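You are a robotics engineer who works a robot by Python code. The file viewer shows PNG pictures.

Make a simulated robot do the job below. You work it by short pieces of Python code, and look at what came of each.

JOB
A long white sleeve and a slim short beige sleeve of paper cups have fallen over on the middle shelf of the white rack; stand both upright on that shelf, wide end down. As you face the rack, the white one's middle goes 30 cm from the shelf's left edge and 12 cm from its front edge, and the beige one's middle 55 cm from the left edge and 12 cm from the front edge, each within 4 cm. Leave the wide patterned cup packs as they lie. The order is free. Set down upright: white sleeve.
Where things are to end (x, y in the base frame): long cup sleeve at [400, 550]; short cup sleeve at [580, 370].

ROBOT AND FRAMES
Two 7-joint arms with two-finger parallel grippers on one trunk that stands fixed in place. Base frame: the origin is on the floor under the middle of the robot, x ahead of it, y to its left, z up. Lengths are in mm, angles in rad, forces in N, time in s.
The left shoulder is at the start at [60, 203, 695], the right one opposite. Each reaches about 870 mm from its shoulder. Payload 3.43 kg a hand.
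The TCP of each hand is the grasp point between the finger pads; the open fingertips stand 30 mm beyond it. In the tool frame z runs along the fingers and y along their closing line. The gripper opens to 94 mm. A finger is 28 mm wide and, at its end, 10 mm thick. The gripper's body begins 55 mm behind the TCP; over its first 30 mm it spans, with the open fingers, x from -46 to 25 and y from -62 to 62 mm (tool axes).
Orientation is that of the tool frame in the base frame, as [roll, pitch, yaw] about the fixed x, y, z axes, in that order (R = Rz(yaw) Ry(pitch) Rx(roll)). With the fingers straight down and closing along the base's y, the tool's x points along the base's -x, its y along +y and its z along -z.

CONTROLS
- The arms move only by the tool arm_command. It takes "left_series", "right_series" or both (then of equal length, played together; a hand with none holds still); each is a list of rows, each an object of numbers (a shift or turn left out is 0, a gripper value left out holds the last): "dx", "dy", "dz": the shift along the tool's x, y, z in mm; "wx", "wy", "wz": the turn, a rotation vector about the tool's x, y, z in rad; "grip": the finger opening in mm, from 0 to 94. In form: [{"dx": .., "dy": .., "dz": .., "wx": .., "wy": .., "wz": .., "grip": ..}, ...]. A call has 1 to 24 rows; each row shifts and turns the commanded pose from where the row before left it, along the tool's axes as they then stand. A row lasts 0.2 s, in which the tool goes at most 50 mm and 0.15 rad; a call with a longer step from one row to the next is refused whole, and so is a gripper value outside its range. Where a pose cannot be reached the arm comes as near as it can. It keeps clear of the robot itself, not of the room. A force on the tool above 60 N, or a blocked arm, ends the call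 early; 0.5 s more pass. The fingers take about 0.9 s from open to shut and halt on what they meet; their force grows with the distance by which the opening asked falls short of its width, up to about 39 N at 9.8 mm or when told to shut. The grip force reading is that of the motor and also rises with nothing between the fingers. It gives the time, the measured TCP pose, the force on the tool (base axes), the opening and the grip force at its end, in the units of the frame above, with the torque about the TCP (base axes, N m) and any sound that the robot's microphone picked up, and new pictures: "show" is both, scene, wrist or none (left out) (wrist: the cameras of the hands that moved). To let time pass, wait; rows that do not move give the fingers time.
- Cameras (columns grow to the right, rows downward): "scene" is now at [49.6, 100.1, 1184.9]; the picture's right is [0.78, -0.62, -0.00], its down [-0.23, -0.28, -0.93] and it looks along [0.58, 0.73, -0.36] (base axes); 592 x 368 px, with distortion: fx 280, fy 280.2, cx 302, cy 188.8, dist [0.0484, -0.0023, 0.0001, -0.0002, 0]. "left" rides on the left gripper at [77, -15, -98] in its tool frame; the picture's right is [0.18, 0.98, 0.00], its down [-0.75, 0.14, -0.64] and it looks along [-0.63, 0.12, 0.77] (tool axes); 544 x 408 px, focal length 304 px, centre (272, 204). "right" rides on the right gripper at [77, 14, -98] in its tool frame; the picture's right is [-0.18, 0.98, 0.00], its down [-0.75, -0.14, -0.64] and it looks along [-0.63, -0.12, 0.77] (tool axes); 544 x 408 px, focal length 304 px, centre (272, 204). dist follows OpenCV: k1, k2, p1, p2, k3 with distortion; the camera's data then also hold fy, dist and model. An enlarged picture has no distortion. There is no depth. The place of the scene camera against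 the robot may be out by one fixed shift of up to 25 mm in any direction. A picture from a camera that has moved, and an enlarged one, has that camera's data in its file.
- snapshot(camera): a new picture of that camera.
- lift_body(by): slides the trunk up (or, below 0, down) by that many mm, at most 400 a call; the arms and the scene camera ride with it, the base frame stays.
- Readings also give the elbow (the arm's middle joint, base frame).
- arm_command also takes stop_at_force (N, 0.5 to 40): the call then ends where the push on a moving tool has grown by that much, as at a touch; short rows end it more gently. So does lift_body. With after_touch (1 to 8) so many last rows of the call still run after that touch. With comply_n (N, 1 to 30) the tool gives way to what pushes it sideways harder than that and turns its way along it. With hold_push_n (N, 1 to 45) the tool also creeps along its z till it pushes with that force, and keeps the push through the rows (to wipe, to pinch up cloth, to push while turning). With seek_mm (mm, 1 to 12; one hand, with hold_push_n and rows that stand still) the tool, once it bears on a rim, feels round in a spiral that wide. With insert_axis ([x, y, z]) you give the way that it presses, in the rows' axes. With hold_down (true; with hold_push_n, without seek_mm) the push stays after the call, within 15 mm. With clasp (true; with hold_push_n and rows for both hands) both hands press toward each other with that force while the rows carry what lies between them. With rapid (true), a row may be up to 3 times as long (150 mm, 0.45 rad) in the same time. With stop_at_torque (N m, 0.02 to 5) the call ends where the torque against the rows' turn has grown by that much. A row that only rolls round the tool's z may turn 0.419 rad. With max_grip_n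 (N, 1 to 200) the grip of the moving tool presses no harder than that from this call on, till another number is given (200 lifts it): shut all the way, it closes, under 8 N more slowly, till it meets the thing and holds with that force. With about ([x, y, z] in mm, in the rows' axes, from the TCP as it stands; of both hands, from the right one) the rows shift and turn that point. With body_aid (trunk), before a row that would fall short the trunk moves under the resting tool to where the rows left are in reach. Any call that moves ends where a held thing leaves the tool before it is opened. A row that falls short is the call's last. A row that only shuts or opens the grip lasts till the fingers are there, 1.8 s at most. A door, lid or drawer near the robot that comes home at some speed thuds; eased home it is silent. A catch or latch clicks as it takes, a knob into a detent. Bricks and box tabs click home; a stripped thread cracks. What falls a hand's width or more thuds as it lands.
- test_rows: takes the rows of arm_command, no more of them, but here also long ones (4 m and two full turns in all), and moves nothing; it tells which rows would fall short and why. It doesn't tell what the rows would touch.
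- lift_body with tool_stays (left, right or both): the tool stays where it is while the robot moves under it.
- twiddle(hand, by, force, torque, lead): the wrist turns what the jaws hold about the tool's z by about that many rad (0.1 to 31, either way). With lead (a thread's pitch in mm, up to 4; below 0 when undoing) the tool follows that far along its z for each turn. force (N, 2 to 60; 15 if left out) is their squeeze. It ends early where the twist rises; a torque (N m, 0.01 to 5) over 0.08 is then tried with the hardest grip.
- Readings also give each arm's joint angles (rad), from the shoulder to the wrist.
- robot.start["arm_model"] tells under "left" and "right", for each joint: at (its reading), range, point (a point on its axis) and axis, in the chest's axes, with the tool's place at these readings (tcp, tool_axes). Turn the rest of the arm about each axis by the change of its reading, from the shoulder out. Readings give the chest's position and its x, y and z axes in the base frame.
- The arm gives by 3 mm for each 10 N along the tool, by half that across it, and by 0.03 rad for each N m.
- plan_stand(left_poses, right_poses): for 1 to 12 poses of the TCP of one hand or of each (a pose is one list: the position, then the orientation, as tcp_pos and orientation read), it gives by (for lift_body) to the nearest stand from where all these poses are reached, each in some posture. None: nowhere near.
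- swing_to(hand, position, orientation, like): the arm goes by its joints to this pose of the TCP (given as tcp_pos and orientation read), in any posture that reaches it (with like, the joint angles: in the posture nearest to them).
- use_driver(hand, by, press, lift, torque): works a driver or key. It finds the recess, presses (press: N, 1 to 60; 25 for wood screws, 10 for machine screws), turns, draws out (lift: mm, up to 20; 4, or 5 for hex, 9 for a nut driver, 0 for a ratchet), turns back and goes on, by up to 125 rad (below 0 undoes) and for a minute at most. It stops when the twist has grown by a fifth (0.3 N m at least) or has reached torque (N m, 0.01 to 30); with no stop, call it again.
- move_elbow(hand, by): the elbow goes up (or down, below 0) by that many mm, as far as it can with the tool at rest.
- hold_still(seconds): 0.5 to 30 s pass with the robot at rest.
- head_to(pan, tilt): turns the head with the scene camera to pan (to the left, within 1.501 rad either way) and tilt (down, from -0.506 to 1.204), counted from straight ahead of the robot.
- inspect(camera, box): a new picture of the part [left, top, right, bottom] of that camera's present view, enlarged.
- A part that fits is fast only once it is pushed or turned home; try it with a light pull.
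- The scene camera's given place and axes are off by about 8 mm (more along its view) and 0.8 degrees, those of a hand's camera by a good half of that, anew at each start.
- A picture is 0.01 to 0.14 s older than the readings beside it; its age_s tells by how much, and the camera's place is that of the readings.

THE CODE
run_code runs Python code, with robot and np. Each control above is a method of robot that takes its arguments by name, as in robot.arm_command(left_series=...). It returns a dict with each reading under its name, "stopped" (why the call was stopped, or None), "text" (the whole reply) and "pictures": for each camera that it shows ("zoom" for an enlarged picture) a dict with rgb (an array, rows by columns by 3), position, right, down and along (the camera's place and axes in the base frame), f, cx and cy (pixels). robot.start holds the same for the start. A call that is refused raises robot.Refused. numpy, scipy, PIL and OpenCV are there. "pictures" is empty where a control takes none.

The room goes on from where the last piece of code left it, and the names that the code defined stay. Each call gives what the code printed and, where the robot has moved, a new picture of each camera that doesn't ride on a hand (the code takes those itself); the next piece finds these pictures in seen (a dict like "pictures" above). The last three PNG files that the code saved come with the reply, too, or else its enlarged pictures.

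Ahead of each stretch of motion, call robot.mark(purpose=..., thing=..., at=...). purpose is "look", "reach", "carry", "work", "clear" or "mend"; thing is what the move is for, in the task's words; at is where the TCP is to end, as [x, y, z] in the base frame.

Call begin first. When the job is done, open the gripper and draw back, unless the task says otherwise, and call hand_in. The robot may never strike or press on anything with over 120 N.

Request:
begin()

```text
The code runs in /workdir/runs/start0.
clock: 0.0
left_tcp_pos: [150.8, 475.5, 992.1]
left_orientation: [-3.138, -0.002, 3.141]
left_force: [0.0, -0.1, 0.0]
left_torque: [0.0, -0.03, -0.03]
left_grip_width: 93.9
left_finger_force: 0.1
left_joint angles: [1.424, -0.417, 0.239, 1.246, -0.035, 1.977, -1.208]
left_elbow: [55.1, 215.1, 1042.3]
right_tcp_pos: [308.6, 48.8, 992.9]
right_orientation: [-3.141, 0.002, -3.14]
right_force: [-0.1, -0.6, 0.2]
right_torque: [0.02, -0.02, 0.05]
right_grip_width: 93.9
right_finger_force: 0.1
right_joint angles: [-1.361, 0.45, -0.588, 1.0, 0.0, 2.011, 0.789]
right_elbow: [113.7, -147.0, 1029.5]
trunk travel left (down, up): [-250.0, 0.0]
chest position: [1.1, 1.0, 693.6]
chest axes: [[1.0, 0.0, -0.001], [0.0, 1.0, -0.0011], [0.001, 0.0011, 1.0]]
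head pan, tilt: [0.899, 0.37]
at 0 s; pictures: scene
```

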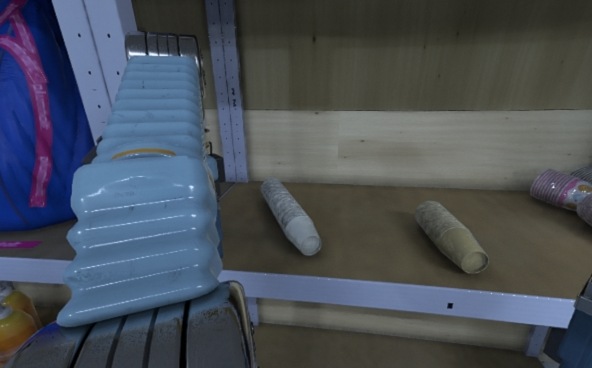

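```python
from PIL import Image
import json
print(robot.start.keys())
print(robot.start['arm_model'])
P={}
for c in ['scene','left','right']:
    r=robot.snapshot(camera=c)
    p=r['pictures'][c]; P[c]=p
    print(c,{k:v for k,v in p.items() if k!='rgb'})
    im=Image.fromarray(p['rgb']); im.resize((im.width*2,im.height*2),Image.LANCZOS).save(c+'0.png')
print(r['text'])
```

```text
dict_keys(['stopped', 'text', 'clock', 'left_tcp_pos', 'left_orientation', 'left_force', 'left_torque', 'left_grip_width', 'left_finger_force', 'left_joint angles', 'left_elbow', 'right_tcp_pos', 'right_orientation', 'right_force', 'right_torque', 'right_grip_width', 'right_finger_force', 'right_joint angles', 'right_elbow', 'trunk travel left (down, up)', 'chest position', 'chest axes', 'head pan, tilt', 'pictures', 'arm_model'])
{'left': {'at': [1.42436, -0.41748, 0.23963, 1.24529, -0.03456, 1.97676, -1.20759], 'range': [[-2.25147, 2.25147], [-1.46608, 2.05949], [-2.56563, 2.56563], [0.03491, 2.56563], [-2.86234, 2.86234], [-2.00713, 2.00713], [-3.00197, 3.00197]], 'point': [[59.4, 146.7, -150.8], [59.3, 202.0, 1.4], [53.1, 195.4, 103.9], [51.9, 213.8, 346.2], [78.7, 287.7, 419.9], [148.9, 472.6, 505.2], [148.9, 472.7, 435.2]], 'axis': [[-0.001, 0.3418, 0.9398], [-0.9893, 0.1371, -0.0509], [0.0602, 0.0645, -0.9961], [-0.9293, 0.3678, -0.0323], [-0.326, -0.8583, -0.3962], [-0.9348, 0.3552, -0.0005], [-0.001, -0.0012, 1.0]], 'slides': [False, False, False, False, False, False, False], 'tcp': [149.1, 472.9, 300.2], 'tool_axes': [[-1.0, 0.0, -0.001], [0.0, 1.0, 0.0012], [0.001, 0.0012, -1.0]]}, 'right': {'at': [-1.36048, 0.45047, -0.5887, 0.99955, -0.00017, 2.00992, 0.78802], 'range': [[-2.25147, 2.25147], [-1.46608, 2.05949], [-2.56563, 2.56563], [0.03491, 2.56563], [-2.86234, 2.86234], [-2.00713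, 2.00713], [-3.00197, 3.00197]], 'point': [[59.4, -147.9, -151.1], [59.3, -203.6, 0.9], [68.5, -194.3, 103.0], [115.7, -147.0, 336.7], [169.2, -93.2, 413.1], [306.4, 44.8, 505.6], [306.6, 45.0, 435.6]], 'axis': [[0.001, 0.344, -0.939], [-0.9781, 0.196, 0.0708], [0.0899, 0.0902, 0.9919], [-0.709, 0.7052, 0.0001], [0.637, 0.6403, 0.4292], [-0.709, 0.7052, 0.0], [0.0031, 0.0031, -1.0]], 'slides': [False, False, False, False, False, False, False], 'tcp': [307.1, 45.4, 300.6], 'tool_axes': [[-1.0, 0.0001, -0.0031], [0.0001, 1.0, 0.0031], [0.0031, 0.0031, -1.0]]}}
scene {'position': array([  49.6,  100.1, 1184.9]), 'right': array([ 7.831e-01, -6.219e-01, -1.000e-04]), 'down': array([-0.2256, -0.2839, -0.9319]), 'along': array([ 0.5795,  0.7298, -0.3626]), 'f': 280.0, 'cx': 302.0, 'cy': 188.8, 'fy': 280.2, 'dist': array([ 0.0484, -0.0023,  0.0001, -0.0002,  0.    ]), 'model': 'radial', 'age_s': 0.043}
left {'position': array([  73.4,  461.4, 1087.9]), 'right': array([-0.1845,  0.9828, -0.0013]), 'down': array([0.7547, 0.1425, 0.6404]), 'along': array([ 0.6296,  0.1172, -0.7681]), 'f': 304.4, 'cx': 272.0, 'cy': 204.0, 'age_s': 0.038}
right {'position': array([ 231.9,   62.3, 1090.6]), 'right': array([0.1853, 0.9827, 0.001 ]), 'down': array([ 0.7527, -0.1425,  0.6428]), 'along': array([ 0.6318, -0.1183, -0.766 ]), 'f': 304.4, 'cx': 272.0, 'cy': 204.0, 'age_s': 0.028}
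taken
at 0 s; pictures: scene0.png, left0.png, right0.png
```

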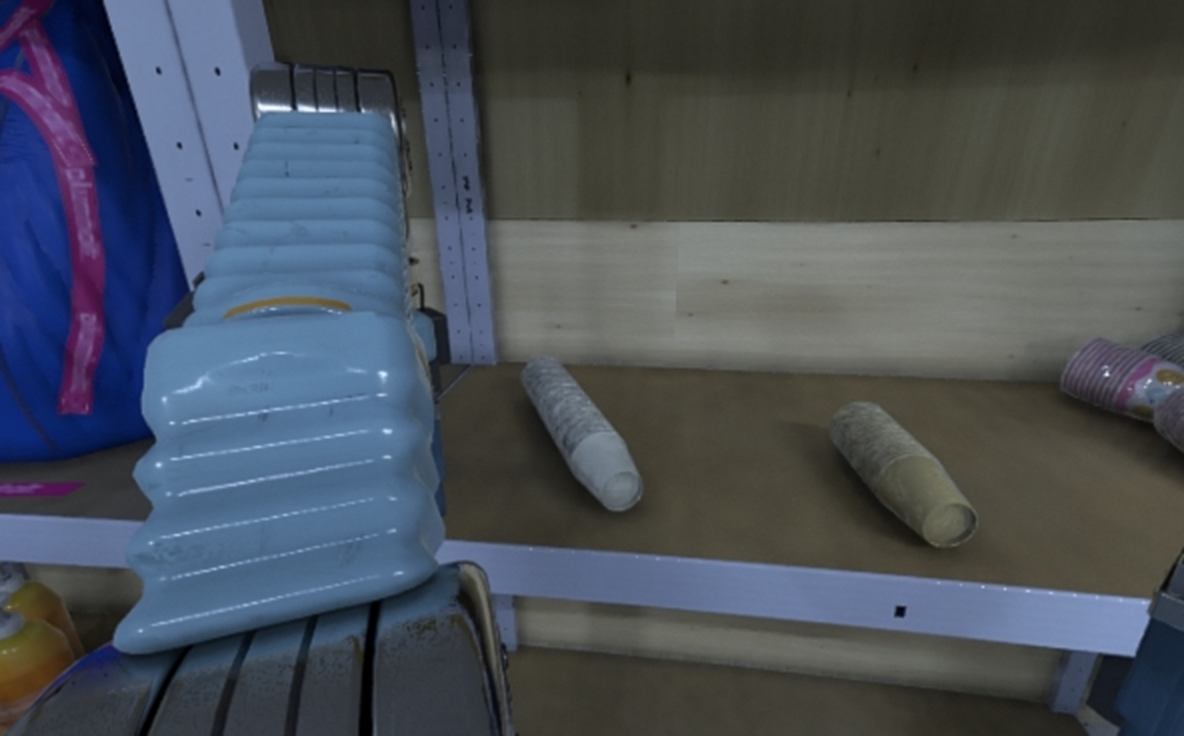

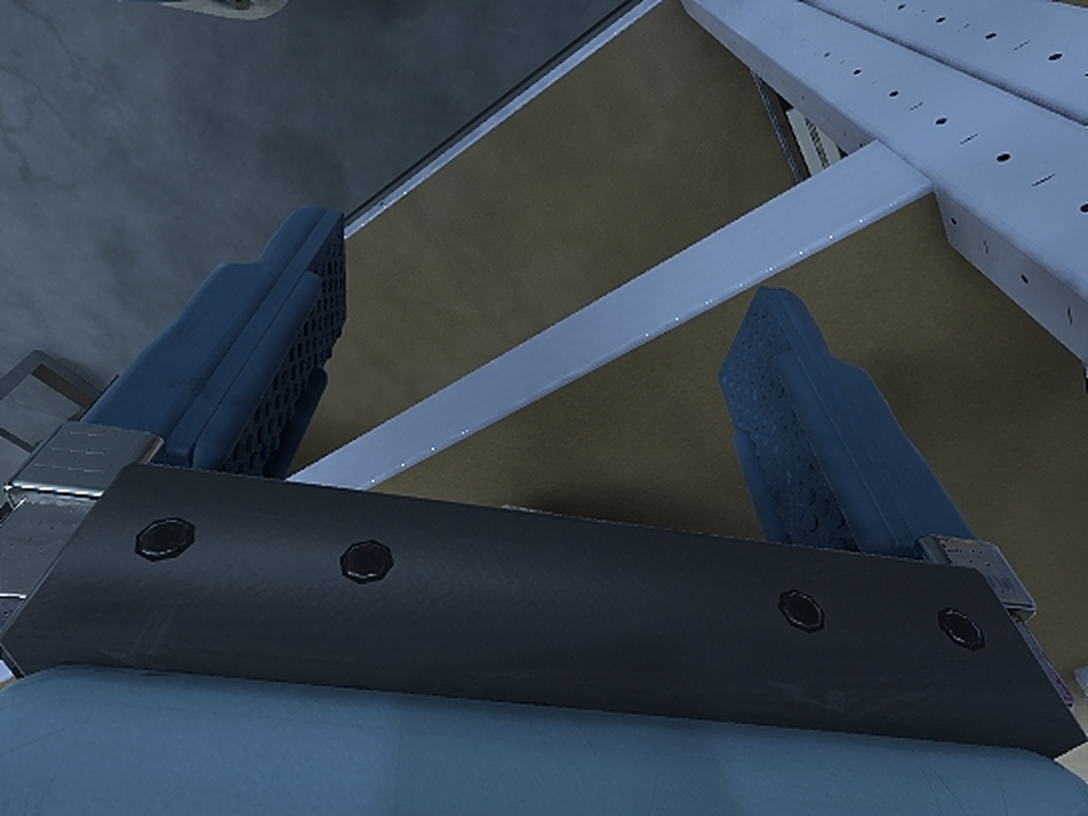

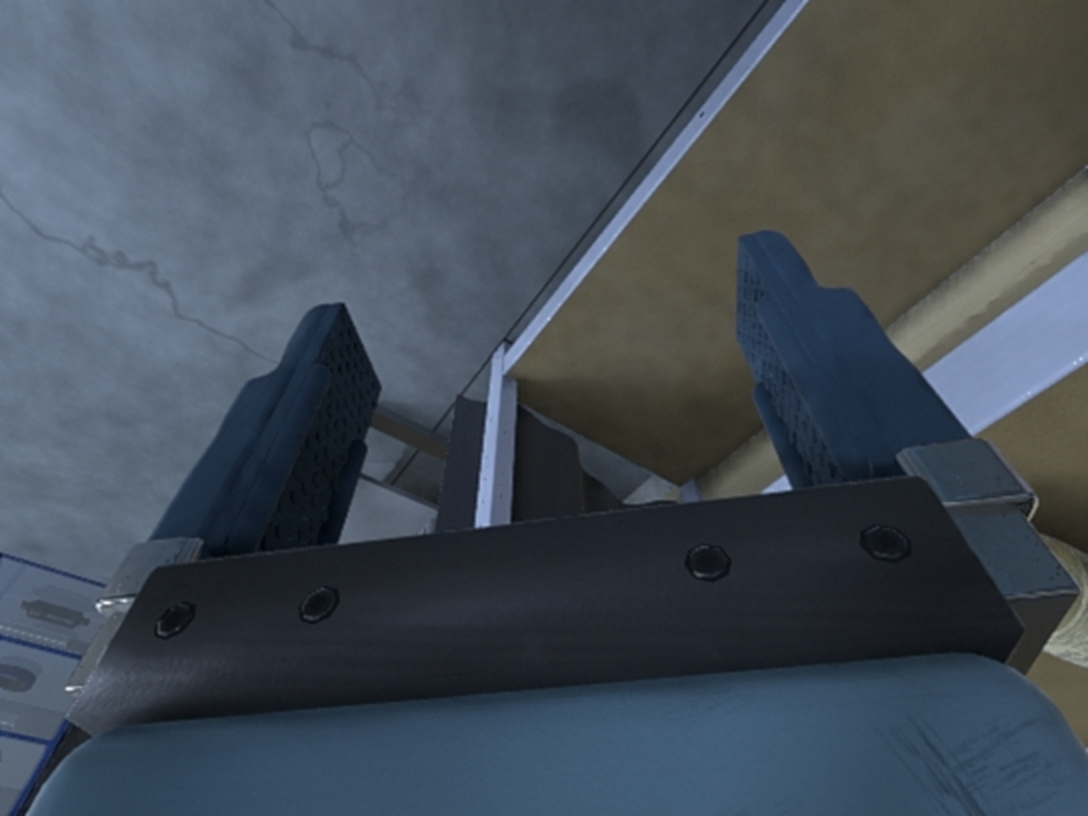

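```python
import cv2
from scipy.spatial.transform import Rotation as Rot
def ray(p,u,v):
    if 'dist' in p and p['dist'] is not None:
        K=np.array([[p['f'],0,p['cx']],[0,p.get('fy',p['f']),p['cy']],[0,0,1]])
        x,y=cv2.undistortPoints(np.array([[[u,v]]],float),K,np.array(p['dist'],float))[0,0]
    else:
        x=(u-p['cx'])/p['f']; y=(v-p['cy'])/p.get('fy',p['f'])
    d=np.array(p['along'])+x*np.array(p['right'])+y*np.array(p['down'])
    return np.array(p['position'],float),d/np.linalg.norm(d)
def hit(p,u,v,n,c):
    o,d=ray(p,u,v); n=np.array(n,float); return o+d*(c-o@n)/(d@n)
def proj(p,X):
    X=np.atleast_2d(X)-np.array(p['position'])
    x=X@np.array(p['right']);y=X@np.array(p['down']);z=X@np.array(p['along'])
    x=x/z;y=y/z
    if 'dist' in p and p['dist'] is not None:
        k1,k2,p1,p2,k3=p['dist']; r2=x*x+y*y; g=1+k1*r2+k2*r2**2+k3*r2**3
        x,y=x*g+2*p1*x*y+p2*(r2+2*x*x), y*g+p1*(r2+2*y*y)+2*p2*x*y
    return np.stack([p['cx']+p['f']*x,p['cy']+p.get('fy',p['f'])*y],1)
U=np.array([1,-1,0])/2**.5; V=np.array([1,1,0])/2**.5; Z=np.array([0,0,1.])
def uv(X): return np.round([X@U,X@V,X[2]],1)
for px in [(450,541),(800,570),(1140,598)]:
    print(uv(hit(P['scene'],px[0]/2,px[1]/2,V,552)))
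for px in [(370,490),(934,191)]:
    print('L',uv(hit(P['left'],px[0]/2,px[1]/2,V,552)))
for px in [(975,440),(1087,384)]:
    print('R',uv(hit(P['right'],px[0]/2,px[1]/2,V,552)))
ZW=robot.inspect(camera='scene',box=[230,165,360,275])['pictures']['zoom']
ZB=robot.inspect(camera='scene',box=[390,185,520,295])['pictures']['zoom']
ZP=robot.inspect(camera='scene',box=[460,130,592,250])['pictures']['zoom']
for n,z in [('zw',ZW),('zb',ZB),('zp',ZP)]:
    Image.fromarray(z['rgb']).save(n+'.png'); print(z['rgb'].shape,{k:v for k,v in z.items() if k!='rgb'})
```

```text
[-242.   552.   828.1]
[ 97.5 552.  825.5]
[372.9 552.  829.2]
L [-22.  552.  825.9]
L [-358.4  552.   826.6]
R [178.2 552.  831.3]
R [120.7 552.  839.5]
(373, 592, 3) {'position': array([  49.6,  100.1, 1184.9]), 'right': array([ 7.831e-01, -6.219e-01, -1.000e-04]), 'down': array([-0.2256, -0.2839, -0.9319]), 'along': array([ 0.5795,  0.7298, -0.3626]), 'f': 954.0, 'cx': 319.6, 'cy': 80.9, 'age_s': 0.043}
(373, 592, 3) {'position': array([  49.6,  100.1, 1184.9]), 'right': array([ 7.831e-01, -6.219e-01, -1.000e-04]), 'down': array([-0.2256, -0.2839, -0.9319]), 'along': array([ 0.5795,  0.7298, -0.3626]), 'f': 961.7, 'cx': -218.3, 'cy': 12.8, 'age_s': 0.043}
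(373, 592, 3) {'position': array([  49.6,  100.1, 1184.9]), 'right': array([ 7.831e-01, -6.219e-01, -1.000e-04]), 'down': array([-0.2256, -0.2839, -0.9319]), 'along': array([ 0.5795,  0.7298, -0.3626]), 'f': 885.7, 'cx': -336.7, 'cy': 182.9, 'age_s': 0.043}
at 0 s; pictures: zw.png, zb.png, zp.png
```

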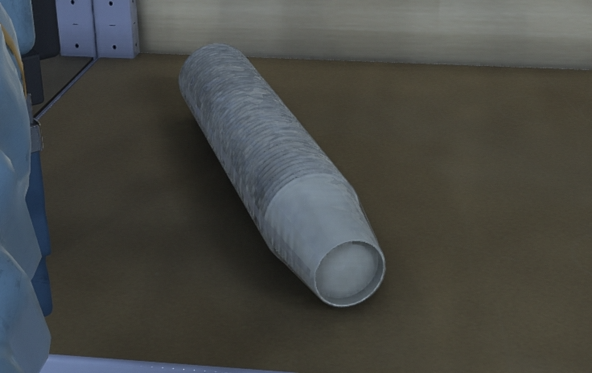

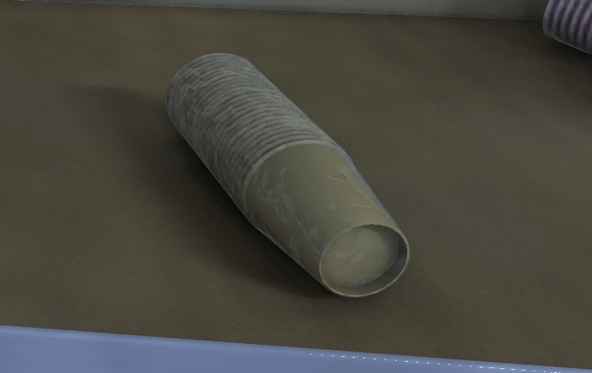

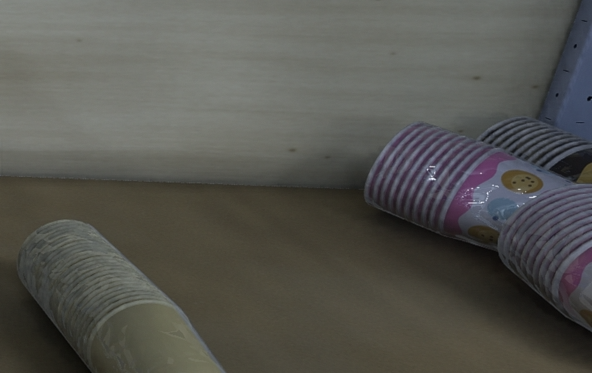

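```python
def save(z,n,s=2,grid=True):
    im=cv2.resize(z['rgb'],None,fx=s,fy=s,interpolation=cv2.INTER_CUBIC)
    im=np.clip((im/255.)**0.7*290,0,255).astype(np.uint8)
    Image.fromarray(im).save(n+'.png')
save(ZW,'zw');save(ZB,'zb')
S=P['scene']
for px in [(470,364),(496,364),(800,372),(1060,382),(440,396),(1062,392),(1150,422),(1160,440)]:
    print(px,uv(hit(S,px[0]/2,px[1]/2,Z,827)))
for z,pts in [(ZW,[(350,273),(312,218),(213,72)]),(ZB,[(364,260),(298,190),(212,95)])]:
    for px in pts: print(px,uv(hit(z,*px,Z,858)))
```

```text
(470, 364) [-398.1 1060.9  827. ]
(496, 364) [-349.9 1066.5  827. ]
(800, 372) [ 206.4 1087.4  827. ]
(1060, 382) [ 622.8 1086.7  827. ]
(440, 396) [-395.1  907.9  827. ]
(1062, 392) [ 598.9 1040.2  827. ]
(1150, 422) [647.7 935.7 827. ]
(1160, 440) [618.4 877.1 827. ]
(350, 273) [-75.1 614.9 858. ]
(312, 218) [-107.   680.7  858. ]
(213, 72) [-236.8  952.4  858. ]
(364, 260) [238.9 595.6 858. ]
(298, 190) [230.2 669.1 858. ]
(212, 95) [216.9 805.1 858. ]
at 0 s; pictures: zw.png, zb.png
```

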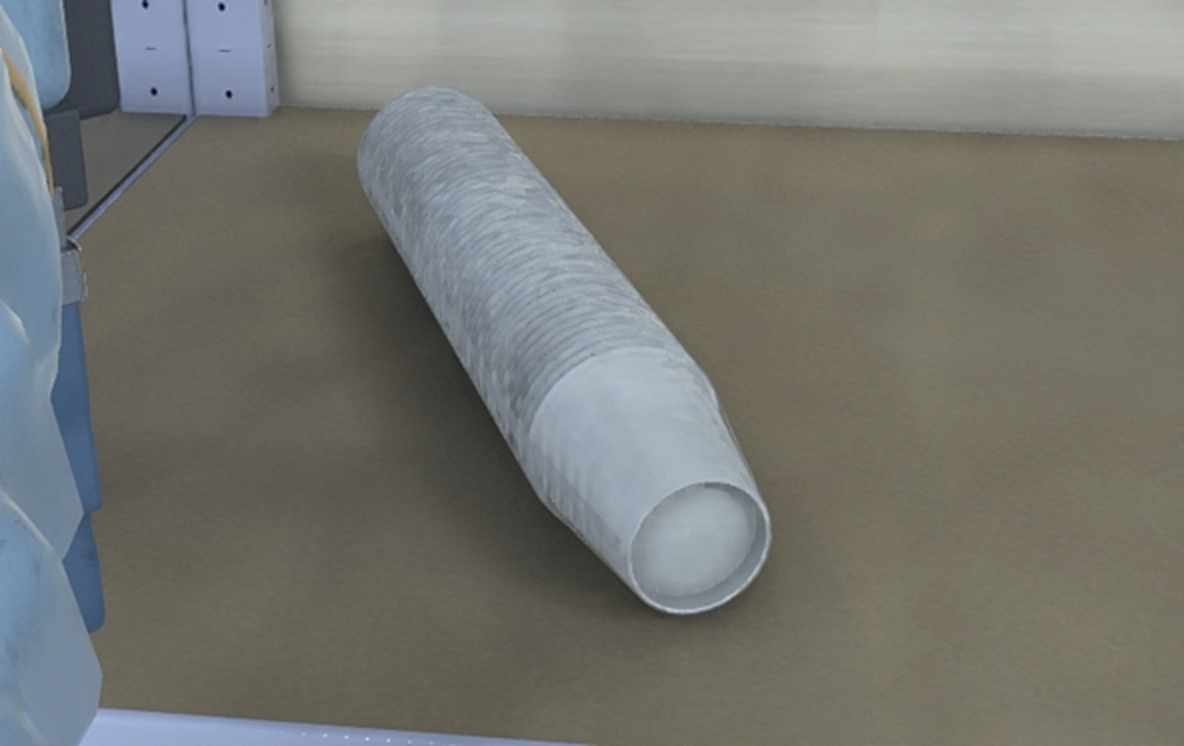

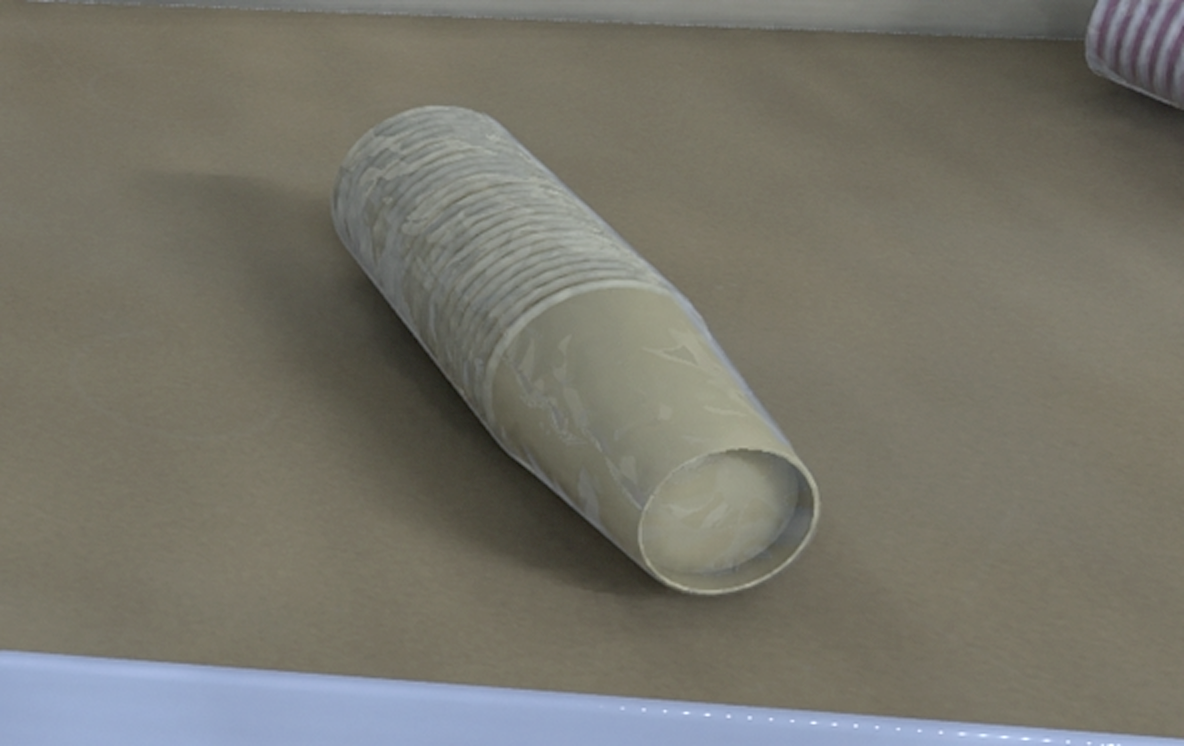

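```python
from scipy.optimize import least_squares
H=827.
def circ(c,a,r,n=180):
    a=a/np.linalg.norm(a); e1=np.cross(a,Z if abs(a[2])<0.9 else U); e1/=np.linalg.norm(e1); e2=np.cross(a,e1)
    t=np.linspace(0,2*np.pi,n,endpoint=False)[:,None]
    return c+r*(np.cos(t)*e1+np.sin(t)*e2)
def sd(poly,pts):
    A=poly;B=np.roll(poly,-1,0);out=[]
    for p in pts:
        d=B-A;t=np.clip(((p-A)*d).sum(1)/((d*d).sum(1)+1e-12),0,1)
        e=np.linalg.norm(A+t[:,None]*d-p,axis=1).min()
        out.append(e*(1 if cv2.pointPolygonTest(poly.astype(np.float32),(float(p[0]),float(p[1])),False)>0 else -1))
    return np.array(out)
from scipy.spatial import ConvexHull
def model(q,H=H):
    x,y,yaw,L,Lc,R,r=q
    a=np.array([np.cos(yaw),np.sin(yaw),0]); n=np.array([x,y,H+R])
    return [circ(n,a,r),circ(n+a*Lc,a,R),circ(n+a*L,a,R)]
def resid(q,z,sil,tip,H=H):
    cs=[proj(z,c) for c in model(q,H)]; al=np.vstack(cs); h=al[ConvexHull(al).vertices]
    return np.r_[sd(h,np.array(sil)/2),sd(cs[0],np.array(tip)/2)]
silW=[(435,86),(400,96),(370,122),(357,160),(364,190),(410,275),(470,380),(535,490),(560,520),(600,560),(470,97),(495,118),(560,198),(630,285),(695,364),(713,392),(745,462)]
tipW=[(710,482),(750,495),(771,535),(755,578),(720,606),(680,614),(645,600),(629,558),(645,518),(675,492)]
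silB=[(440,105),(400,112),(360,140),(336,180),(332,215),(342,245),(400,318),(450,382),(500,447),(560,497),(620,552),(480,112),(505,130),(580,200),(660,275),(695,310),(740,378),(780,432)]
tipB=[(745,448),(790,457),(820,505),(805,548),(765,582),(710,596),(660,580),(639,537),(655,492),(700,458)]
fits={}
for nm,z,sil,tip,q0 in [('w',ZW,silW,tipW,[382,488,1.23,370,75,31,22]),('b',ZB,silB,tipB,[590,252,0.89,210,75,33,23])]:
    s=least_squares(resid,q0,args=(z,sil,tip),x_scale=[1,1,.01,1,1,1,1]); fits[nm]=s.x
    print(nm,s.x.round(3),np.abs(s.fun).max(),np.std(s.fun))
    im=cv2.resize(z['rgb'],None,fx=2,fy=2)
    for c in model(s.x): cv2.polylines(im,[(proj(z,c)*2).astype(np.int32)],True,(255,0,0),1)
    Image.fromarray(im).save('fit'+nm+'.png')
```

```text
w [376.594 481.891   1.237 352.959  71.848  34.864  23.211] 0.7758060594233979 0.4044323974333627
b [580.229 249.259   0.885 206.573  77.62   35.928  24.48 ] 1.6746731856201296 0.5391153935184978
at 0 s; pictures: fitw.png, fitb.png
```

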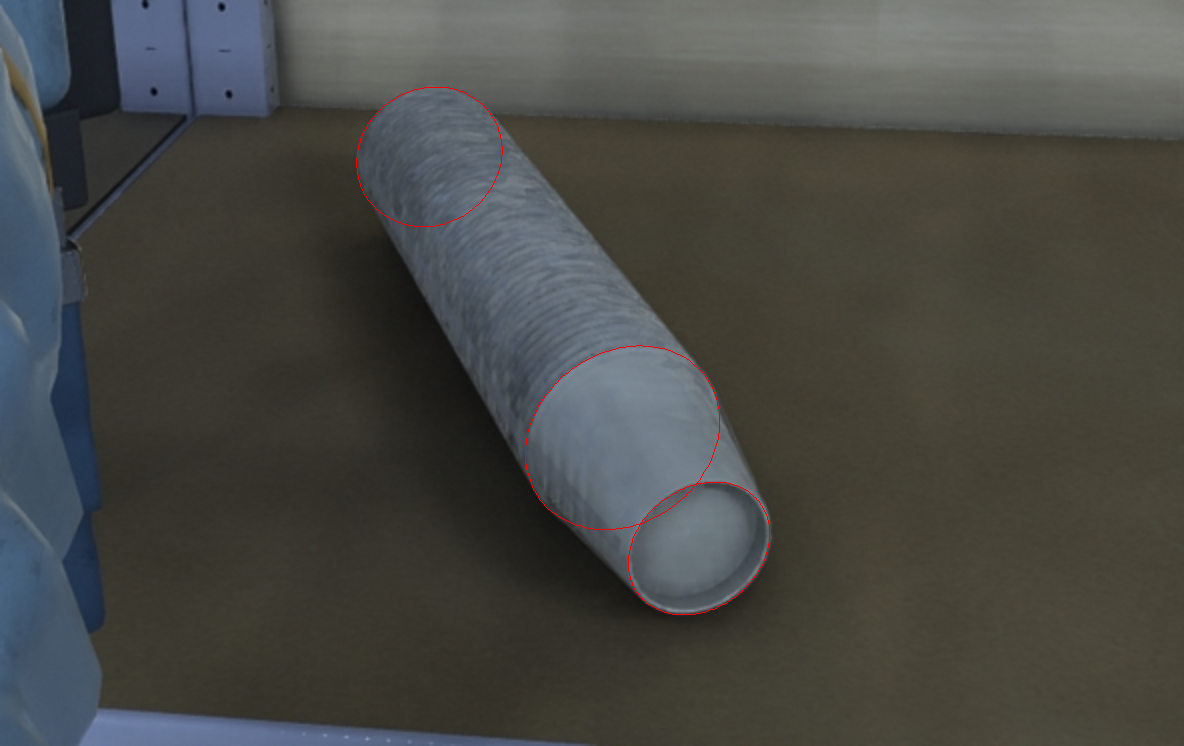

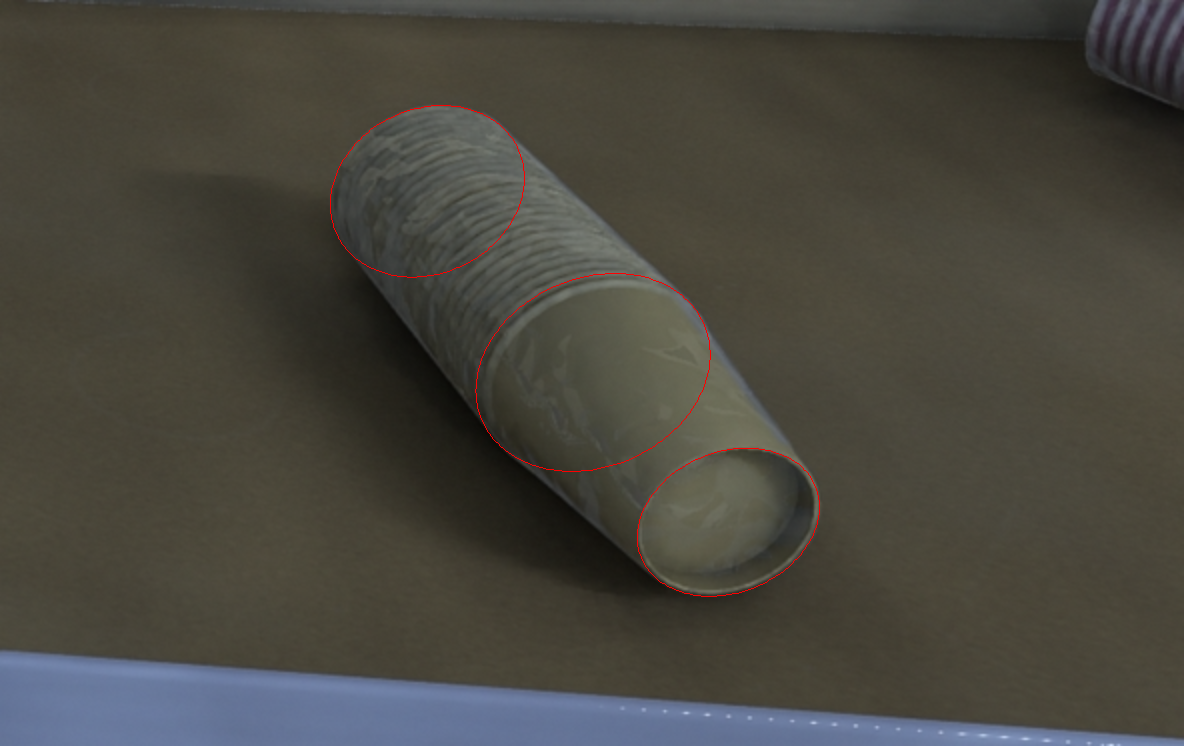

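```python
AM=robot.start['arm_model']['left']
CH=np.array(robot.start['chest position']); CA=np.array(robot.start['chest axes']).T
at=np.array(AM['at']);rng=np.array(AM['range']);pts0=np.array(AM['point']);ax0=np.array(AM['axis']);ax0/=np.linalg.norm(ax0,axis=1)[:,None]
TA=np.array(AM['tool_axes']).T
def rv(a,t):
    K=np.array([[0,-a[2],a[1]],[a[2],0,-a[0]],[-a[1],a[0],0]]); return np.eye(3)+np.sin(t)*K+(1-np.cos(t))*K@K
def fk(q):
    R=CA.copy();t=CH.copy();J=[];A=[]
    for i in range(7):
        J.append(R@pts0[i]+t);A.append(R@ax0[i])
        Ri=rv(ax0[i],q[i]-at[i]); t=t+R@(pts0[i]-Ri@pts0[i]); R=R@Ri
    return R@np.array(AM['tcp'])+t,R@TA,np.array(J),np.array(A)
def ik(p,R,q0,it=60):
    q=np.array(q0,float)
    for k in range(it):
        pp,RR,J,A=fk(q); e=np.r_[(p-pp)/300,Rot.from_matrix(R@RR.T).as_rotvec()]
        if np.linalg.norm(e)<1e-4: break
        Jm=np.vstack([np.cross(A,pp-J).T/300,A.T])
        m=np.minimum(q-rng[:,0],rng[:,1]-q); W=np.diag(np.clip(m/0.3,0.05,1))
        dq=W@Jm.T@np.linalg.solve(Jm@W@Jm.T+1e-4*np.eye(6),e)
        dq*=min(1,0.2/np.abs(dq).max()); q=np.clip(q+dq,rng[:,0],rng[:,1])
    return q,np.linalg.norm(e)
q0=np.array(robot.start['left_joint angles']); print(fk(q0)[0],fk(q0)[2][3])
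def graspR(yaw,a,sgn,roll=0):
    d=np.array([np.cos(yaw),np.sin(yaw),0]); z=np.cos(a)*d-np.sin(a)*Z
    x=sgn*(-np.sin(a)*d-np.cos(a)*Z)   # sgn=+1: camera toward the narrow end
    return rv(d,roll)@np.c_[x,np.cross(z,x),z]
def placeR(hy,a,sgn):
    h=np.array([np.cos(hy),np.sin(hy),0]); z=-np.cos(a)*Z+np.sin(a)*h
    x=sgn*(np.sin(a)*Z+np.cos(a)*h)
    return np.c_[x,np.cross(z,x),z]
def track(q,p1,R1,n=15):
    p0,R0,_,_=fk(q); w=Rot.from_matrix(R1@R0.T).as_rotvec(); em=0
    for s in np.linspace(0,1,n+1)[1:]:
        q,e=ik(p0+(p1-p0)*s,Rot.from_rotvec(w*s).as_matrix()@R0,q); em=max(em,e)
    return q,em
TG={'w':np.array([400,550.]),'b':np.array([580,370.])}
np.set_printoptions(suppress=True,linewidth=170,precision=3)
for nm,s in [('b',105),('w',165)]:
    x,y,yaw,L,Lc,R_,r=fits[nm]; d=np.array([np.cos(yaw),np.sin(yaw),0]); c=np.array([x,y,H+R_])+s*d
    for sgn in [1,-1]:
      for a in [60,70,80]:
        Rg=graspR(yaw,np.radians(a),sgn); qg,e=track(q0,c-10*Rg[:,2],Rg)
        J=fk(qg)[2]
        print(nm,sgn,a,'grasp',qg.round(2),round(e,3),'elb',uv(J[3]),'reach',np.linalg.norm(J[5]-J[1]).round())
        if a==70:
          for hy in [-70,-45,-20,0,30,100,130]:
            Rp=placeR(np.radians(hy),np.radians(a),sgn); qp,e=track(qg,np.r_[TG[nm],H+L-s]-10*Rp[:,2],Rp)
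            J=fk(qp)[2]
            print('     place',hy,qp.round(2),round(e,3),'turn',np.degrees(Rot.from_matrix(Rp@Rg.T).magnitude()).round(),'elb',uv(J[3]),'wr',uv(J[5]))
```

```text
[150.29794726 474.35732783 992.8043183 ] [  53.30938507  215.35551088 1039.50595824]
b 1 60 grasp [ 2.25 -0.9   1.57  0.94  0.44  1.33  0.44] 0.391 elb [110.3 254.3 959. ] reach 621.0
b 1 70 grasp [ 2.25 -0.89  1.57  0.79  0.56  1.57  0.4 ] 0.641 elb [108.1 254.9 960.6] reach 637.0
     place -70 [ 2.25 -0.53  1.72  1.17  1.52  2.01  1.3 ] 1.106 turn 104.0 elb [   3.5  279.8 1010.1] wr [ 122.4  565.2 1087.9]
     place -45 [ 2.25 -0.38  1.65  1.36  1.37  1.58  1.41] 0.661 turn 117.0 elb [ -46.9  289.  1019.7] wr [  31.2  596.7 1049.6]
     place -20 [ 2.07 -0.37  1.34  1.62  1.37  1.03  1.55] 0.119 turn 132.0 elb [ -62.6  269.8 1027.3] wr [ -34.6  586.4 1002.2]
     place 0 [ 1.88 -0.59  1.12  1.78  1.54  0.77  1.67] 0.0 turn 145.0 elb [  -4.8  211.1 1025.2] wr [   5.6  529.  1002.2]
     place 30 [ 1.94 -1.01  1.05  1.81  1.41  0.52  2.32] 0.0 turn 165.0 elb [109.6 160.  966.9] wr [  96.2  476.6 1002.2]
     place 100 [ 2.25 -1.06  1.57  0.88 -0.38  1.51 -1.83] 0.95 turn 146.0 elb [152.  240.6 923.1] wr [ 347.2  467.3 1033.4]
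     place 130 [ 2.25 -1.12  1.5   0.39 -0.32  2.01 -1.81] 1.348 turn 126.0 elb [162.2 236.7 912.2] wr [ 402.4  335.1 1097.5]
b 1 80 grasp [ 2.25 -0.88  1.57  0.68  0.67  1.79  0.37] 0.868 elb [105.3 255.8 962.6] reach 647.0
b -1 60 grasp [ 0.31  0.76  1.18  0.87 -1.57  1.8  -2.03] 0.0 elb [-13.9 447.2 903.1] reach 629.0
b -1 70 grasp [ 0.14  0.85  1.1   0.48 -1.53  1.9  -2.24] 0.0 elb [ 35.6 432.4 894.3] reach 658.0
     place -70 [ 0.77  1.05  2.23  0.61 -0.92  1.83 -0.9 ] 0.145 turn 104.0 elb [-105.8  510.3  813.2] wr [ -34.6  757.1 1002.1]
     place -45 [-2.25  2.06  1.29  0.03 -1.63  1.91 -3.  ] 4.543 turn 117.0 elb [ -72.4 -146.2  606.7] wr [   6.1 -450.6  553.4]
     place -20 [ 1.55  0.69  1.97  1.62 -0.88  0.68 -0.11] 0.0 turn 132.0 elb [-276.5  416.7  882.1] wr [ -34.6  586.3 1002.1]
     place 0 [ 1.82  0.36  2.01  1.78 -1.19  0.44  0.56] 0.0 turn 145.0 elb [-250.8  343.5  962.8] wr [   5.7  528.8 1002. ]
     place 30 [ 1.59  0.1   1.8   1.81 -1.65  0.82  1.41] 0.0 turn 165.0 elb [-176.7  311.8 1007.1] wr [  96.2  476.5 1002. ]
     place 100 [-0.24  0.72 -0.    0.83 -1.57  1.97 -3.  ] 1.669 turn 146.0 elb [ 56.5 377.  935.3] wr [ 313.   554.7 1001. ]
     place 130 [-0.17  1.01 -0.16  0.08 -1.06  2.01 -3.  ] 1.701 turn 126.0 elb [110.1 407.8 854.2] wr [ 281.6  603.1 1038.9]
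b -1 80 grasp [-0.07  0.92  0.58  0.08 -1.11  2.   -2.44] 0.082 elb [ 87.  408.6 879.9] reach 662.0
w 1 60 grasp [ 1.39  0.29  1.21  1.17 -1.03  1.41  0.89] 0.0 elb [-209.9  371.5  964.7] reach 590.0
w 1 70 grasp [ 1.15  0.38  1.02  0.92 -0.95  1.61  0.76] 0.0 elb [-193.5  403.8  946. ] reach 624.0
     place -70 [ 1.02  0.69  1.66  0.06 -0.1   2.01  2.17] 0.493 turn 96.0 elb [-173.4  462.3  888.6] wr [-288.4  708.2 1055.8]
     place -45 [ 1.42  0.61  1.69  0.47 -0.07  1.85  2.14] 0.291 turn 106.0 elb [-247.2  422.8  898.9] wr [-308.1  671.8 1088.6]
     place -20 [ 2.07 -0.06  0.95  1.16  1.11  1.54  1.72] 0.02 turn 120.0 elb [-176.8  297.9 1012.3] wr [-289.1  586.4 1088.6]
     place 0 [ 2.24 -0.43  0.71  1.45  1.47  1.49  1.7 ] 0.0 turn 132.0 elb [ -62.9  277.9 1025.2] wr [-248.9  529.  1088.6]
     place 30 [ 1.88 -0.63  0.55  1.69  1.28  0.88  2.  ] 0.0 turn 151.0 elb [ -12.1  199.9 1027.9] wr [-158.4  476.6 1088.6]
     place 100 [ 0.36  0.09  0.39  1.34 -1.63  1.76 -1.66] 0.0 turn 159.0 elb [-142.5  322.2 1009.1] wr [  59.4  555.8 1088.5]
     place 130 [ 2.25  2.01 -1.82  0.03 -0.61  2.01 -0.14] 3.797 turn 139.0 elb [-375.1  141.3  490.1] wr [-612.5  151.6  277.5]
w 1 80 grasp [ 0.89  0.54  0.87  0.52 -0.97  1.88  0.6 ] 0.0 elb [-155.8  447.3  913.6] reach 657.0
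w -1 60 grasp [ 1.11  0.19  0.75  1.17 -0.83  1.3  -2.33] 0.0 elb [-183.8  358.5  982. ] reach 590.0
w -1 70 grasp [ 1.01  0.33  0.74  0.92 -0.8   1.55 -2.43] 0.0 elb [-180.   396.3  956.8] reach 624.0
     place -70 [ 1.02  0.69  1.65  0.06 -0.1   2.01 -0.98] 0.492 turn 96.0 elb [-172.9  462.6  888.4] wr [-288.2  708.4 1055.5]
     place -45 [ 1.43  0.61  1.71  0.48 -0.08  1.85 -0.99] 0.291 turn 106.0 elb [-247.8  422.9  898.3] wr [-308.1  671.7 1088.5]
     place -20 [ 2.07 -0.06  0.95  1.16  1.11  1.54 -1.42] 0.017 turn 120.0 elb [-176.8  297.8 1012.3] wr [-289.2  586.3 1088.5]
     place 0 [ 1.83 -0.32  0.55  1.45  1.25  1.3  -1.41] 0.0 turn 132.0 elb [-108.3  247.9 1034.2] wr [-248.9  528.9 1088.5]
     place 30 [ 1.6  -0.54  0.49  1.69  1.04  0.7  -1.03] 0.0 turn 151.0 elb [ -62.   176.9 1037.5] wr [-158.3  476.6 1088.5]
     place 100 [-0.08  0.09 -0.11  1.34 -1.58  1.71 -3.  ] 1.793 turn 159.0 elb [-135.2  313.9 1013.5] wr [  59.6  555.4 1087.2]
     place 130 [ 0.01  0.51 -0.22  0.63 -1.53  2.01 -3.  ] 1.911 turn 139.0 elb [-34.8 402.1 955.7] wr [  90.6  657.8 1099. ]
w -1 80 grasp [ 0.84  0.52  0.69  0.51 -0.84  1.85 -2.56] 0.0 elb [-151.4  444.6  917.8] reach 657.0
at 0 s; pictures: none, as the robot has not moved
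```

```python
def pose(r): return np.array(r['left_tcp_pos'],float),Rot.from_euler('xyz',r['left_orientation']).as_matrix()
def rows_from(p,R,path,grips=None):
    rows=[]
    for i,(p1,R1) in enumerate(path):
        d=R.T@(p1-p); w=Rot.from_matrix(R.T@R1).as_rotvec()
        row=dict(zip(['dx','dy','dz','wx','wy','wz'],map(float,np.r_[d,w])))
        if grips is not None and grips[i] is not None: row['grip']=float(grips[i])
        rows.append(row); p,R=p1,R1
    return rows
def steps(rows):
    a=np.array([[r.get(k,0) for k in ['dx','dy','dz','wx','wy','wz']] for r in rows])
    return len(rows),np.linalg.norm(a[:,:3],axis=1).max().round(1),np.linalg.norm(a[:,3:],axis=1).max().round(3)
def slerp(R0,R1,s): return Rot.from_rotvec(Rot.from_matrix(R1@R0.T).as_rotvec()*s).as_matrix()@R0
def ease(t,a=0.15):
    t=np.clip(t,0,1); v=1/(1-a)
    return v*t*t/(2*a) if t<a else (1-v*(1-t)**2/(2*a) if t>1-a else v*(t-a/2))
def bez(P_,s):
    P_=[np.array(x,float) for x in P_]
    while len(P_)>1: P_=[a*(1-s)+b*s for a,b in zip(P_[:-1],P_[1:])]
    return P_[0]
def axis_pt(q,s,H_=None):
    x,y,yaw,L,Lc,R_,r=q; return np.array([x,y,(H if H_ is None else H_)+R_])+s*np.array([np.cos(yaw),np.sin(yaw),0])
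p0,R0=pose(robot.start)
aB=np.radians(64); sB=105
Rg=graspR(fits['b'][2],aB,-1); cg=axis_pt(fits['b'],sB); pg=cg-12*Rg[:,2]
for back in [70,85,100]:
    pre=cg-back*Rg[:,2]; print(back,pre,np.linalg.norm(pre-205*Rg[:,2]-fk(q0)[2][1]))
dB=np.array([np.cos(fits['b'][2]),np.sin(fits['b'][2]),0])
Rpre=graspR(fits['b'][2],np.radians(56),-1)
pre=cg-60*dB+80*Z; print(pre,np.linalg.norm(pre-205*Rpre[:,2]-fk(q0)[2][1]))
n=19
path=[(bez([p0,(p0+pre)/2+15*Z-30*V,pre],ease(t)),slerp(R0,Rpre,ease(t))) for t in np.linspace(0,1,n+1)[1:]]
rows=rows_from(p0,R0,path); print(steps(rows))
r=robot.test_rows(left_series=rows); print(r)
r=robot.test_rows(left_series=rows_from(p0,R0,path+[(pg,Rg)])); print(r)
```

```text
70 [627.287 306.776 925.844] 658.6271939770145
85 [623.123 301.686 939.326] 663.791940297849
100 [618.959 296.597 952.808] 669.2530906635627
[608.724 284.087 942.928] 633.4357913040026
(19, np.float64(32.2), np.float64(0.142))
{'stopped': None, 'text': 'every row is in reach', 'every row is in reach': '', 'pictures': {}}
{'stopped': None, 'text': 'every row is in reach', 'every row is in reach': '', 'pictures': {}}
at 0 s; pictures: scene
```

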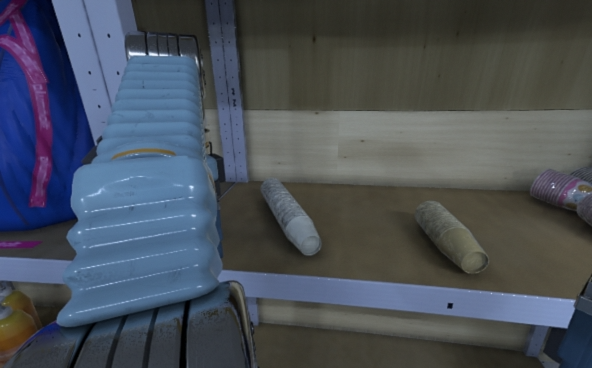

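```python
SH=fk(q0)[2][1]
def lowest(p,R,cT,dT,Lw,Rr):
    c=p+R@cT; d=R@dT; e=c+d*Lw
    return e[2]-Rr*np.sqrt(max(0,1-d[2]**2)),e
def carry_path(pg,Rg,pp,Rp,n,up1=70,up2=45,lag=0.08,pull=np.zeros(3)):
    out=[]
    for t in np.linspace(0,1,n+1)[1:]:
        s=ease(t,0.12); sr=ease((t-lag)/(1-lag),0.12)
        out.append((bez([pg,pg+up1*Z+pull,pp+up2*Z,pp],s),slerp(Rg,Rp,sr)))
    return out
def sols(p,R,N=40):
    rs=np.random.RandomState(0);out=[]
    for k in range(N):
        q,e=ik(p,R,np.clip(np.array([1,0,1,1.2,0,1.2,-1])+rs.randn(7)*[.7,.6,.8,.3,1.2,.6,1.2],rng[:,0],rng[:,1]),it=80)
        if e<1e-3: out.append(q)
    return out
for hy in [-30,-15,0]:
    Rp=placeR(np.radians(hy),aB,-1); pp=np.r_[TG['b'],H+fits['b'][3]-sB]-12*Rp[:,2]
    cp=carry_path(pg,Rg,pp+20*Z,Rp,8,pull=-25*dB)
    print('hy',hy,robot.test_rows(left_series=rows_from(p0,R0,path[3::5]+[(pg,Rg)]+cp+[(pp,Rp),(pp-80*Rp[:,2],Rp)]))['text'])
    q=q0
    for p,R in path+[(pg,Rg)]: q,e=track(q,p,R,3)
    print(q,uv(fk(q)[2][3]))
    for p,R in cp:
        q,e=track(q,p,R,5);J=fk(q)[2]
        print('  ',q.round(2),round(e,3),np.linalg.norm(p-205*R[:,2]-SH).round(),round(lowest(p,R,np.array([0,0,12.]),Rg.T@dB,fits['b'][3]-sB,36)[0]-H),uv(J[3]),uv(J[5]))
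    for q in sorted(sols(pp,Rp),key=lambda q:fk(q)[2][3]@U)[::4]: print('     sol',q.round(2),uv(fk(q)[2][3]))
```

```text
hy -30 left hand would fall short: row 8, 9, 10 (row 8: the arm is stretched; short by 28.0 mm and 0.332 rad; another posture of the arm reaches the last pose; with body_aid the robot looks for a place from which the rows are in reach)
[ 2.251 -0.895  1.571  0.873  0.488  1.436 -2.719] [109.1 254.6 959.9]
   [ 2.25 -0.88  1.57  0.82  0.49  1.49 -2.7 ] 0.513 648.0 14 [104.1 256.1 963.4] [ 273.   480.5 1114.3]
   [ 2.25 -0.81  1.57  0.71  0.62  1.67 -2.51] 0.656 666.0 25 [ 84.3 261.6 976. ] [ 246.7  465.3 1159.8]
   [ 2.25 -0.72  1.57  0.68  0.78  1.78 -2.28] 0.758 674.0 28 [ 59.9 267.8 989. ] [ 204.9  469.2 1189.2]
   [ 2.25 -0.64  1.57  0.73  0.92  1.81 -2.06] 0.786 670.0 30 [ 35.3 273.5 999.6] [ 159.3  491.  1197. ]
   [ 2.25 -0.57  1.57  0.85  1.03  1.77 -1.86] 0.734 655.0 29 [  11.5  278.5 1007.7] [ 113.9  524.2 1183.2]
   [ 2.25 -0.5   1.57  1.02  1.11  1.64 -1.67] 0.596 627.0 27 [ -12.7  283.2 1013.9] [  68.4  560.8 1148.2]
   [ 2.25 -0.36  1.64  1.23  1.1   1.37 -1.5 ] 0.358 587.0 23 [ -55.1  290.4 1020.5] [  16.8  592.1 1094.6]
   [ 2.25 -0.35  1.57  1.36  1.2   1.27 -1.46] 0.188 561.0 20 [ -61.7  291.5 1021. ] [ -11.7  604.5 1055.2]
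     sol [ 1.45  0.64  1.85  1.42 -0.56  0.89 -0.46] [-253.4  422.9  894.3]
     sol [ 1.49  0.53  1.75  1.42 -0.34  0.84 -0.6 ] [-248.   403.6  918.7]
     sol [ 1.47  0.23  1.35  1.42  0.32  0.84 -1.04] [-204.2  351.6  979.4]
     sol [ 1.28  0.14  1.04  1.42  0.52  0.88 -1.17] [-183.7  338.3  993.2]
     sol [ 1.14  0.11  0.86  1.42 -2.57 -0.9   1.94] [-176.3  334.2  997.2]
     sol [ 0.79  0.09  0.46  1.42  0.66  0.92 -1.25] [-165.7  329.  1002.1]
     sol [ 0.05  0.08 -0.36  1.42 -2.38 -0.97  1.83] [-149.9  322.3 1008. ]
hy -15 every row is in reach
[ 2.251 -0.895  1.571  0.873  0.488  1.436 -2.719] [109.1 254.6 959.9]
   [ 2.25 -0.88  1.57  0.82  0.49  1.49 -2.69] 0.51 648.0 14 [104.1 256.1 963.4] [ 272.7  481.  1113.9]
   [ 2.25 -0.8   1.57  0.74  0.61  1.63 -2.47] 0.61 660.0 26 [ 83.6 261.8 976.4] [ 243.7  472.3 1154.6]
   [ 2.25 -0.72  1.57  0.74  0.75  1.69 -2.22] 0.655 662.0 31 [ 58.4 268.2 989.7] [ 199.6  483.1 1178.2]
   [ 2.25 -0.63  1.57  0.81  0.85  1.66 -1.97] 0.613 652.0 32 [  32.   274.2 1000.8] [ 150.3  509.8 1180.2]
   [ 2.25 -0.55  1.57  0.95  0.92  1.55 -1.73] 0.477 630.0 30 [   3.7  280.1 1009.9] [  97.2  545.2 1160.3]
   [ 2.25 -0.44  1.57  1.14  0.94  1.33 -1.52] 0.219 597.0 28 [ -31.8  286.6 1017.6] [  35.2  581.6 1118.5]
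   [ 2.12 -0.39  1.4   1.39  1.06  1.11 -1.38] 0.0 555.0 23 [ -53.8  274.1 1025.1] [ -16.6  587.9 1068. ]
   [ 2.   -0.4   1.28  1.52  1.18  0.99 -1.34] 0.0 528.0 20 [ -55.7  257.6 1029.3] [ -20.4  574.2 1043.7]
     sol [ 1.48  0.68  2.    1.59 -1.06  0.84  0.09] [-264.6  422.4  885.7]
     sol [ 1.71  0.37  1.84  1.59 -0.42  0.6  -0.31] [-244.   356.3  958.7]
     sol [-2.04 -1.13 -0.8   1.59 -1.67  1.41  0.22] [-198.2  509.4  767. ]
     sol [ 2.24  0.06  2.03  1.59  0.39  0.59 -0.92] [-185.2  301.7 1008.8]
     sol [-0.49 -0.04 -0.73  1.59  0.48  0.61 -0.98] [-176.8  296.5 1012.8]
     sol [ 0.49 -0.03  0.21  1.59  0.55  0.62 -1.03] [-169.   292.2 1016. ]
     sol [ 0.98 -0.04  0.69  1.59  0.59  0.63 -1.05] [-164.7  289.9 1017.6]
     sol [ 1.35 -0.06  1.03  1.59  0.64  0.65 -1.09] [-158.   286.6 1019.9]
     sol [-2.21 -1.26 -0.64  1.59 -1.87  1.62  0.18] [-147.8  525.7  735.4]
     sol [ 2.11 -0.55  1.21  1.59  1.41  1.13 -1.46] [  -5.7  255.7 1019.1]
hy 0 every row is in reach
[ 2.251 -0.895  1.571  0.873  0.488  1.436 -2.719] [109.1 254.6 959.9]
   [ 2.25 -0.88  1.57  0.82  0.49  1.48 -2.69] 0.506 647.0 14 [104.  256.1 963.5] [ 272.4  481.6 1113.4]
   [ 2.25 -0.8   1.57  0.77  0.59  1.58 -2.44] 0.56 655.0 28 [ 83.  261.9 976.8] [ 240.6  479.4 1148.6]
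   [ 2.25 -0.71  1.57  0.8   0.7   1.59 -2.15] 0.54 650.0 33 [ 57.  268.5 990.3] [ 193.9  496.9 1165.7]
   [ 2.25 -0.62  1.57  0.9   0.77  1.5  -1.87] 0.42 634.0 34 [  28.2  275.  1002.2] [ 139.7  528.2 1160.8]
   [ 2.25 -0.51  1.57  1.06  0.77  1.31 -1.59] 0.172 607.0 32 [  -7.6  282.3 1012.8] [  74.6  565.8 1133.3]
   [ 2.12 -0.46  1.39  1.29  0.87  1.1  -1.39] 0.0 572.0 28 [ -28.7  265.7 1022.7] [  21.9  571.1 1099.1]
   [ 1.91 -0.49  1.2   1.52  1.05  0.88 -1.23] 0.0 529.0 23 [ -32.3  233.7 1029.6] [   8.6  547.8 1065.5]
   [ 1.84 -0.52  1.14  1.64  1.17  0.76 -1.16] 0.0 505.0 20 [ -28.8  217.7 1030.7] [  10.6  533.8 1043.7]
     sol [ 1.62  0.46  1.98  1.7  -1.21  0.71  0.5 ] [-253.1  375.2  940. ]
     sol [ 1.99  0.21  2.05  1.7  -0.71  0.46  0.19] [-219.9  315.8  991.6]
     sol [ 2.22  0.14  2.21  1.7  -0.49  0.42  0.03] [-205.7  300.4 1003.1]
     sol [ 2.25  0.14  2.23  1.7  -0.47  0.41  0.02] [-204.3  299.1 1004. ]
     sol [ 0.61 -0.09  0.44  1.7   0.07  0.38 -0.42] [-169.2  270.4 1022.3]
     sol [ 0.92 -0.11  0.71  1.7   0.19  0.38 -0.52] [-160.5  264.8 1025.4]
     sol [ 1.29 -0.17  1.01  1.7   0.45  0.41 -0.73] [-140.4  253.1 1030.9]
     sol [ 1.66 -0.35  1.17  1.7   0.94  0.55 -1.08] [ -84.   229.6 1036.6]
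     sol [ 2.01 -0.73  1.07  1.7   1.48  0.97 -1.31] [  39.   216.6 1008.7]
at 0 s; pictures: scene
```

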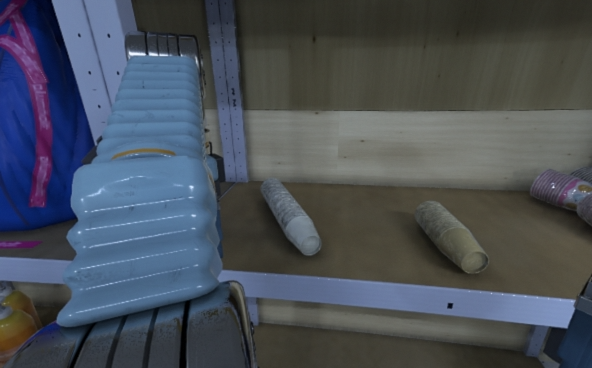

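```python
pre=cg-55*dB+85*Z; Rpre=graspR(fits['b'][2],np.radians(57),-1)
path=[(bez([p0,(p0+pre)/2+15*Z-30*V,pre],ease(t)),slerp(R0,Rpre,ease(t))) for t in np.linspace(0,1,n+1)[1:]]
rows=rows_from(p0,R0,path); print(steps(rows))
t=robot.test_rows(left_series=rows)['text']; print(t)
def show(r):
    print({k:r[k] for k in r if k.startswith('left') or k in('stopped','clock','chest position') or 'sound' in k})
if t.startswith('every'):
    robot.mark(purpose='reach',thing='short beige sleeve of paper cups',at=pg.round().tolist())
    r=robot.arm_command(left_series=rows,show='both'); print(r['text'])
    L1=r['pictures']['left']; S1=r['pictures']['scene']; save(L1,'l1'); save(S1,'s1')
```

```text
(19, np.float64(32.3), np.float64(0.142))
every row is in reach
clock: 5.5
left_tcp_pos: [610.6, 286.5, 950.0]
left_orientation: [3.14, -0.579, 0.887]
left_force: [0.5, 0.1, -0.1]
left_torque: [0.0, 0.02, -0.01]
left_grip_width: 93.9
left_finger_force: 0.1
left_joint angles: [0.052, 0.641, 0.911, 0.737, -1.449, 1.854, -2.086]
left_elbow: [285.6, 278.4, 946.3]
right_tcp_pos: [308.9, 48.4, 993.2]
right_orientation: [-3.141, 0.0, -3.14]
right_force: [-0.3, -0.1, -0.5]
right_torque: [0.02, -0.02, 0.0]
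right_grip_width: 93.9
right_finger_force: 0.1
right_joint angles: [-1.361, 0.452, -0.588, 0.995, 0.0, 2.016, 0.789]
right_elbow: [116.3, -144.8, 1031.3]
left joints allow a turn about the tool's z of: [0.873, -5.061]
trunk travel left (down, up): [-250.0, 0.0]
chest position: [1.4, 0.8, 693.6]
chest axes: [[1.0, 0.0, -0.0022], [0.0, 1.0, -0.0008], [0.0022, 0.0008, 1.0]]
head pan, tilt: [0.899, 0.37]
at 5 s; pictures: scene, l1.png, s1.png
```

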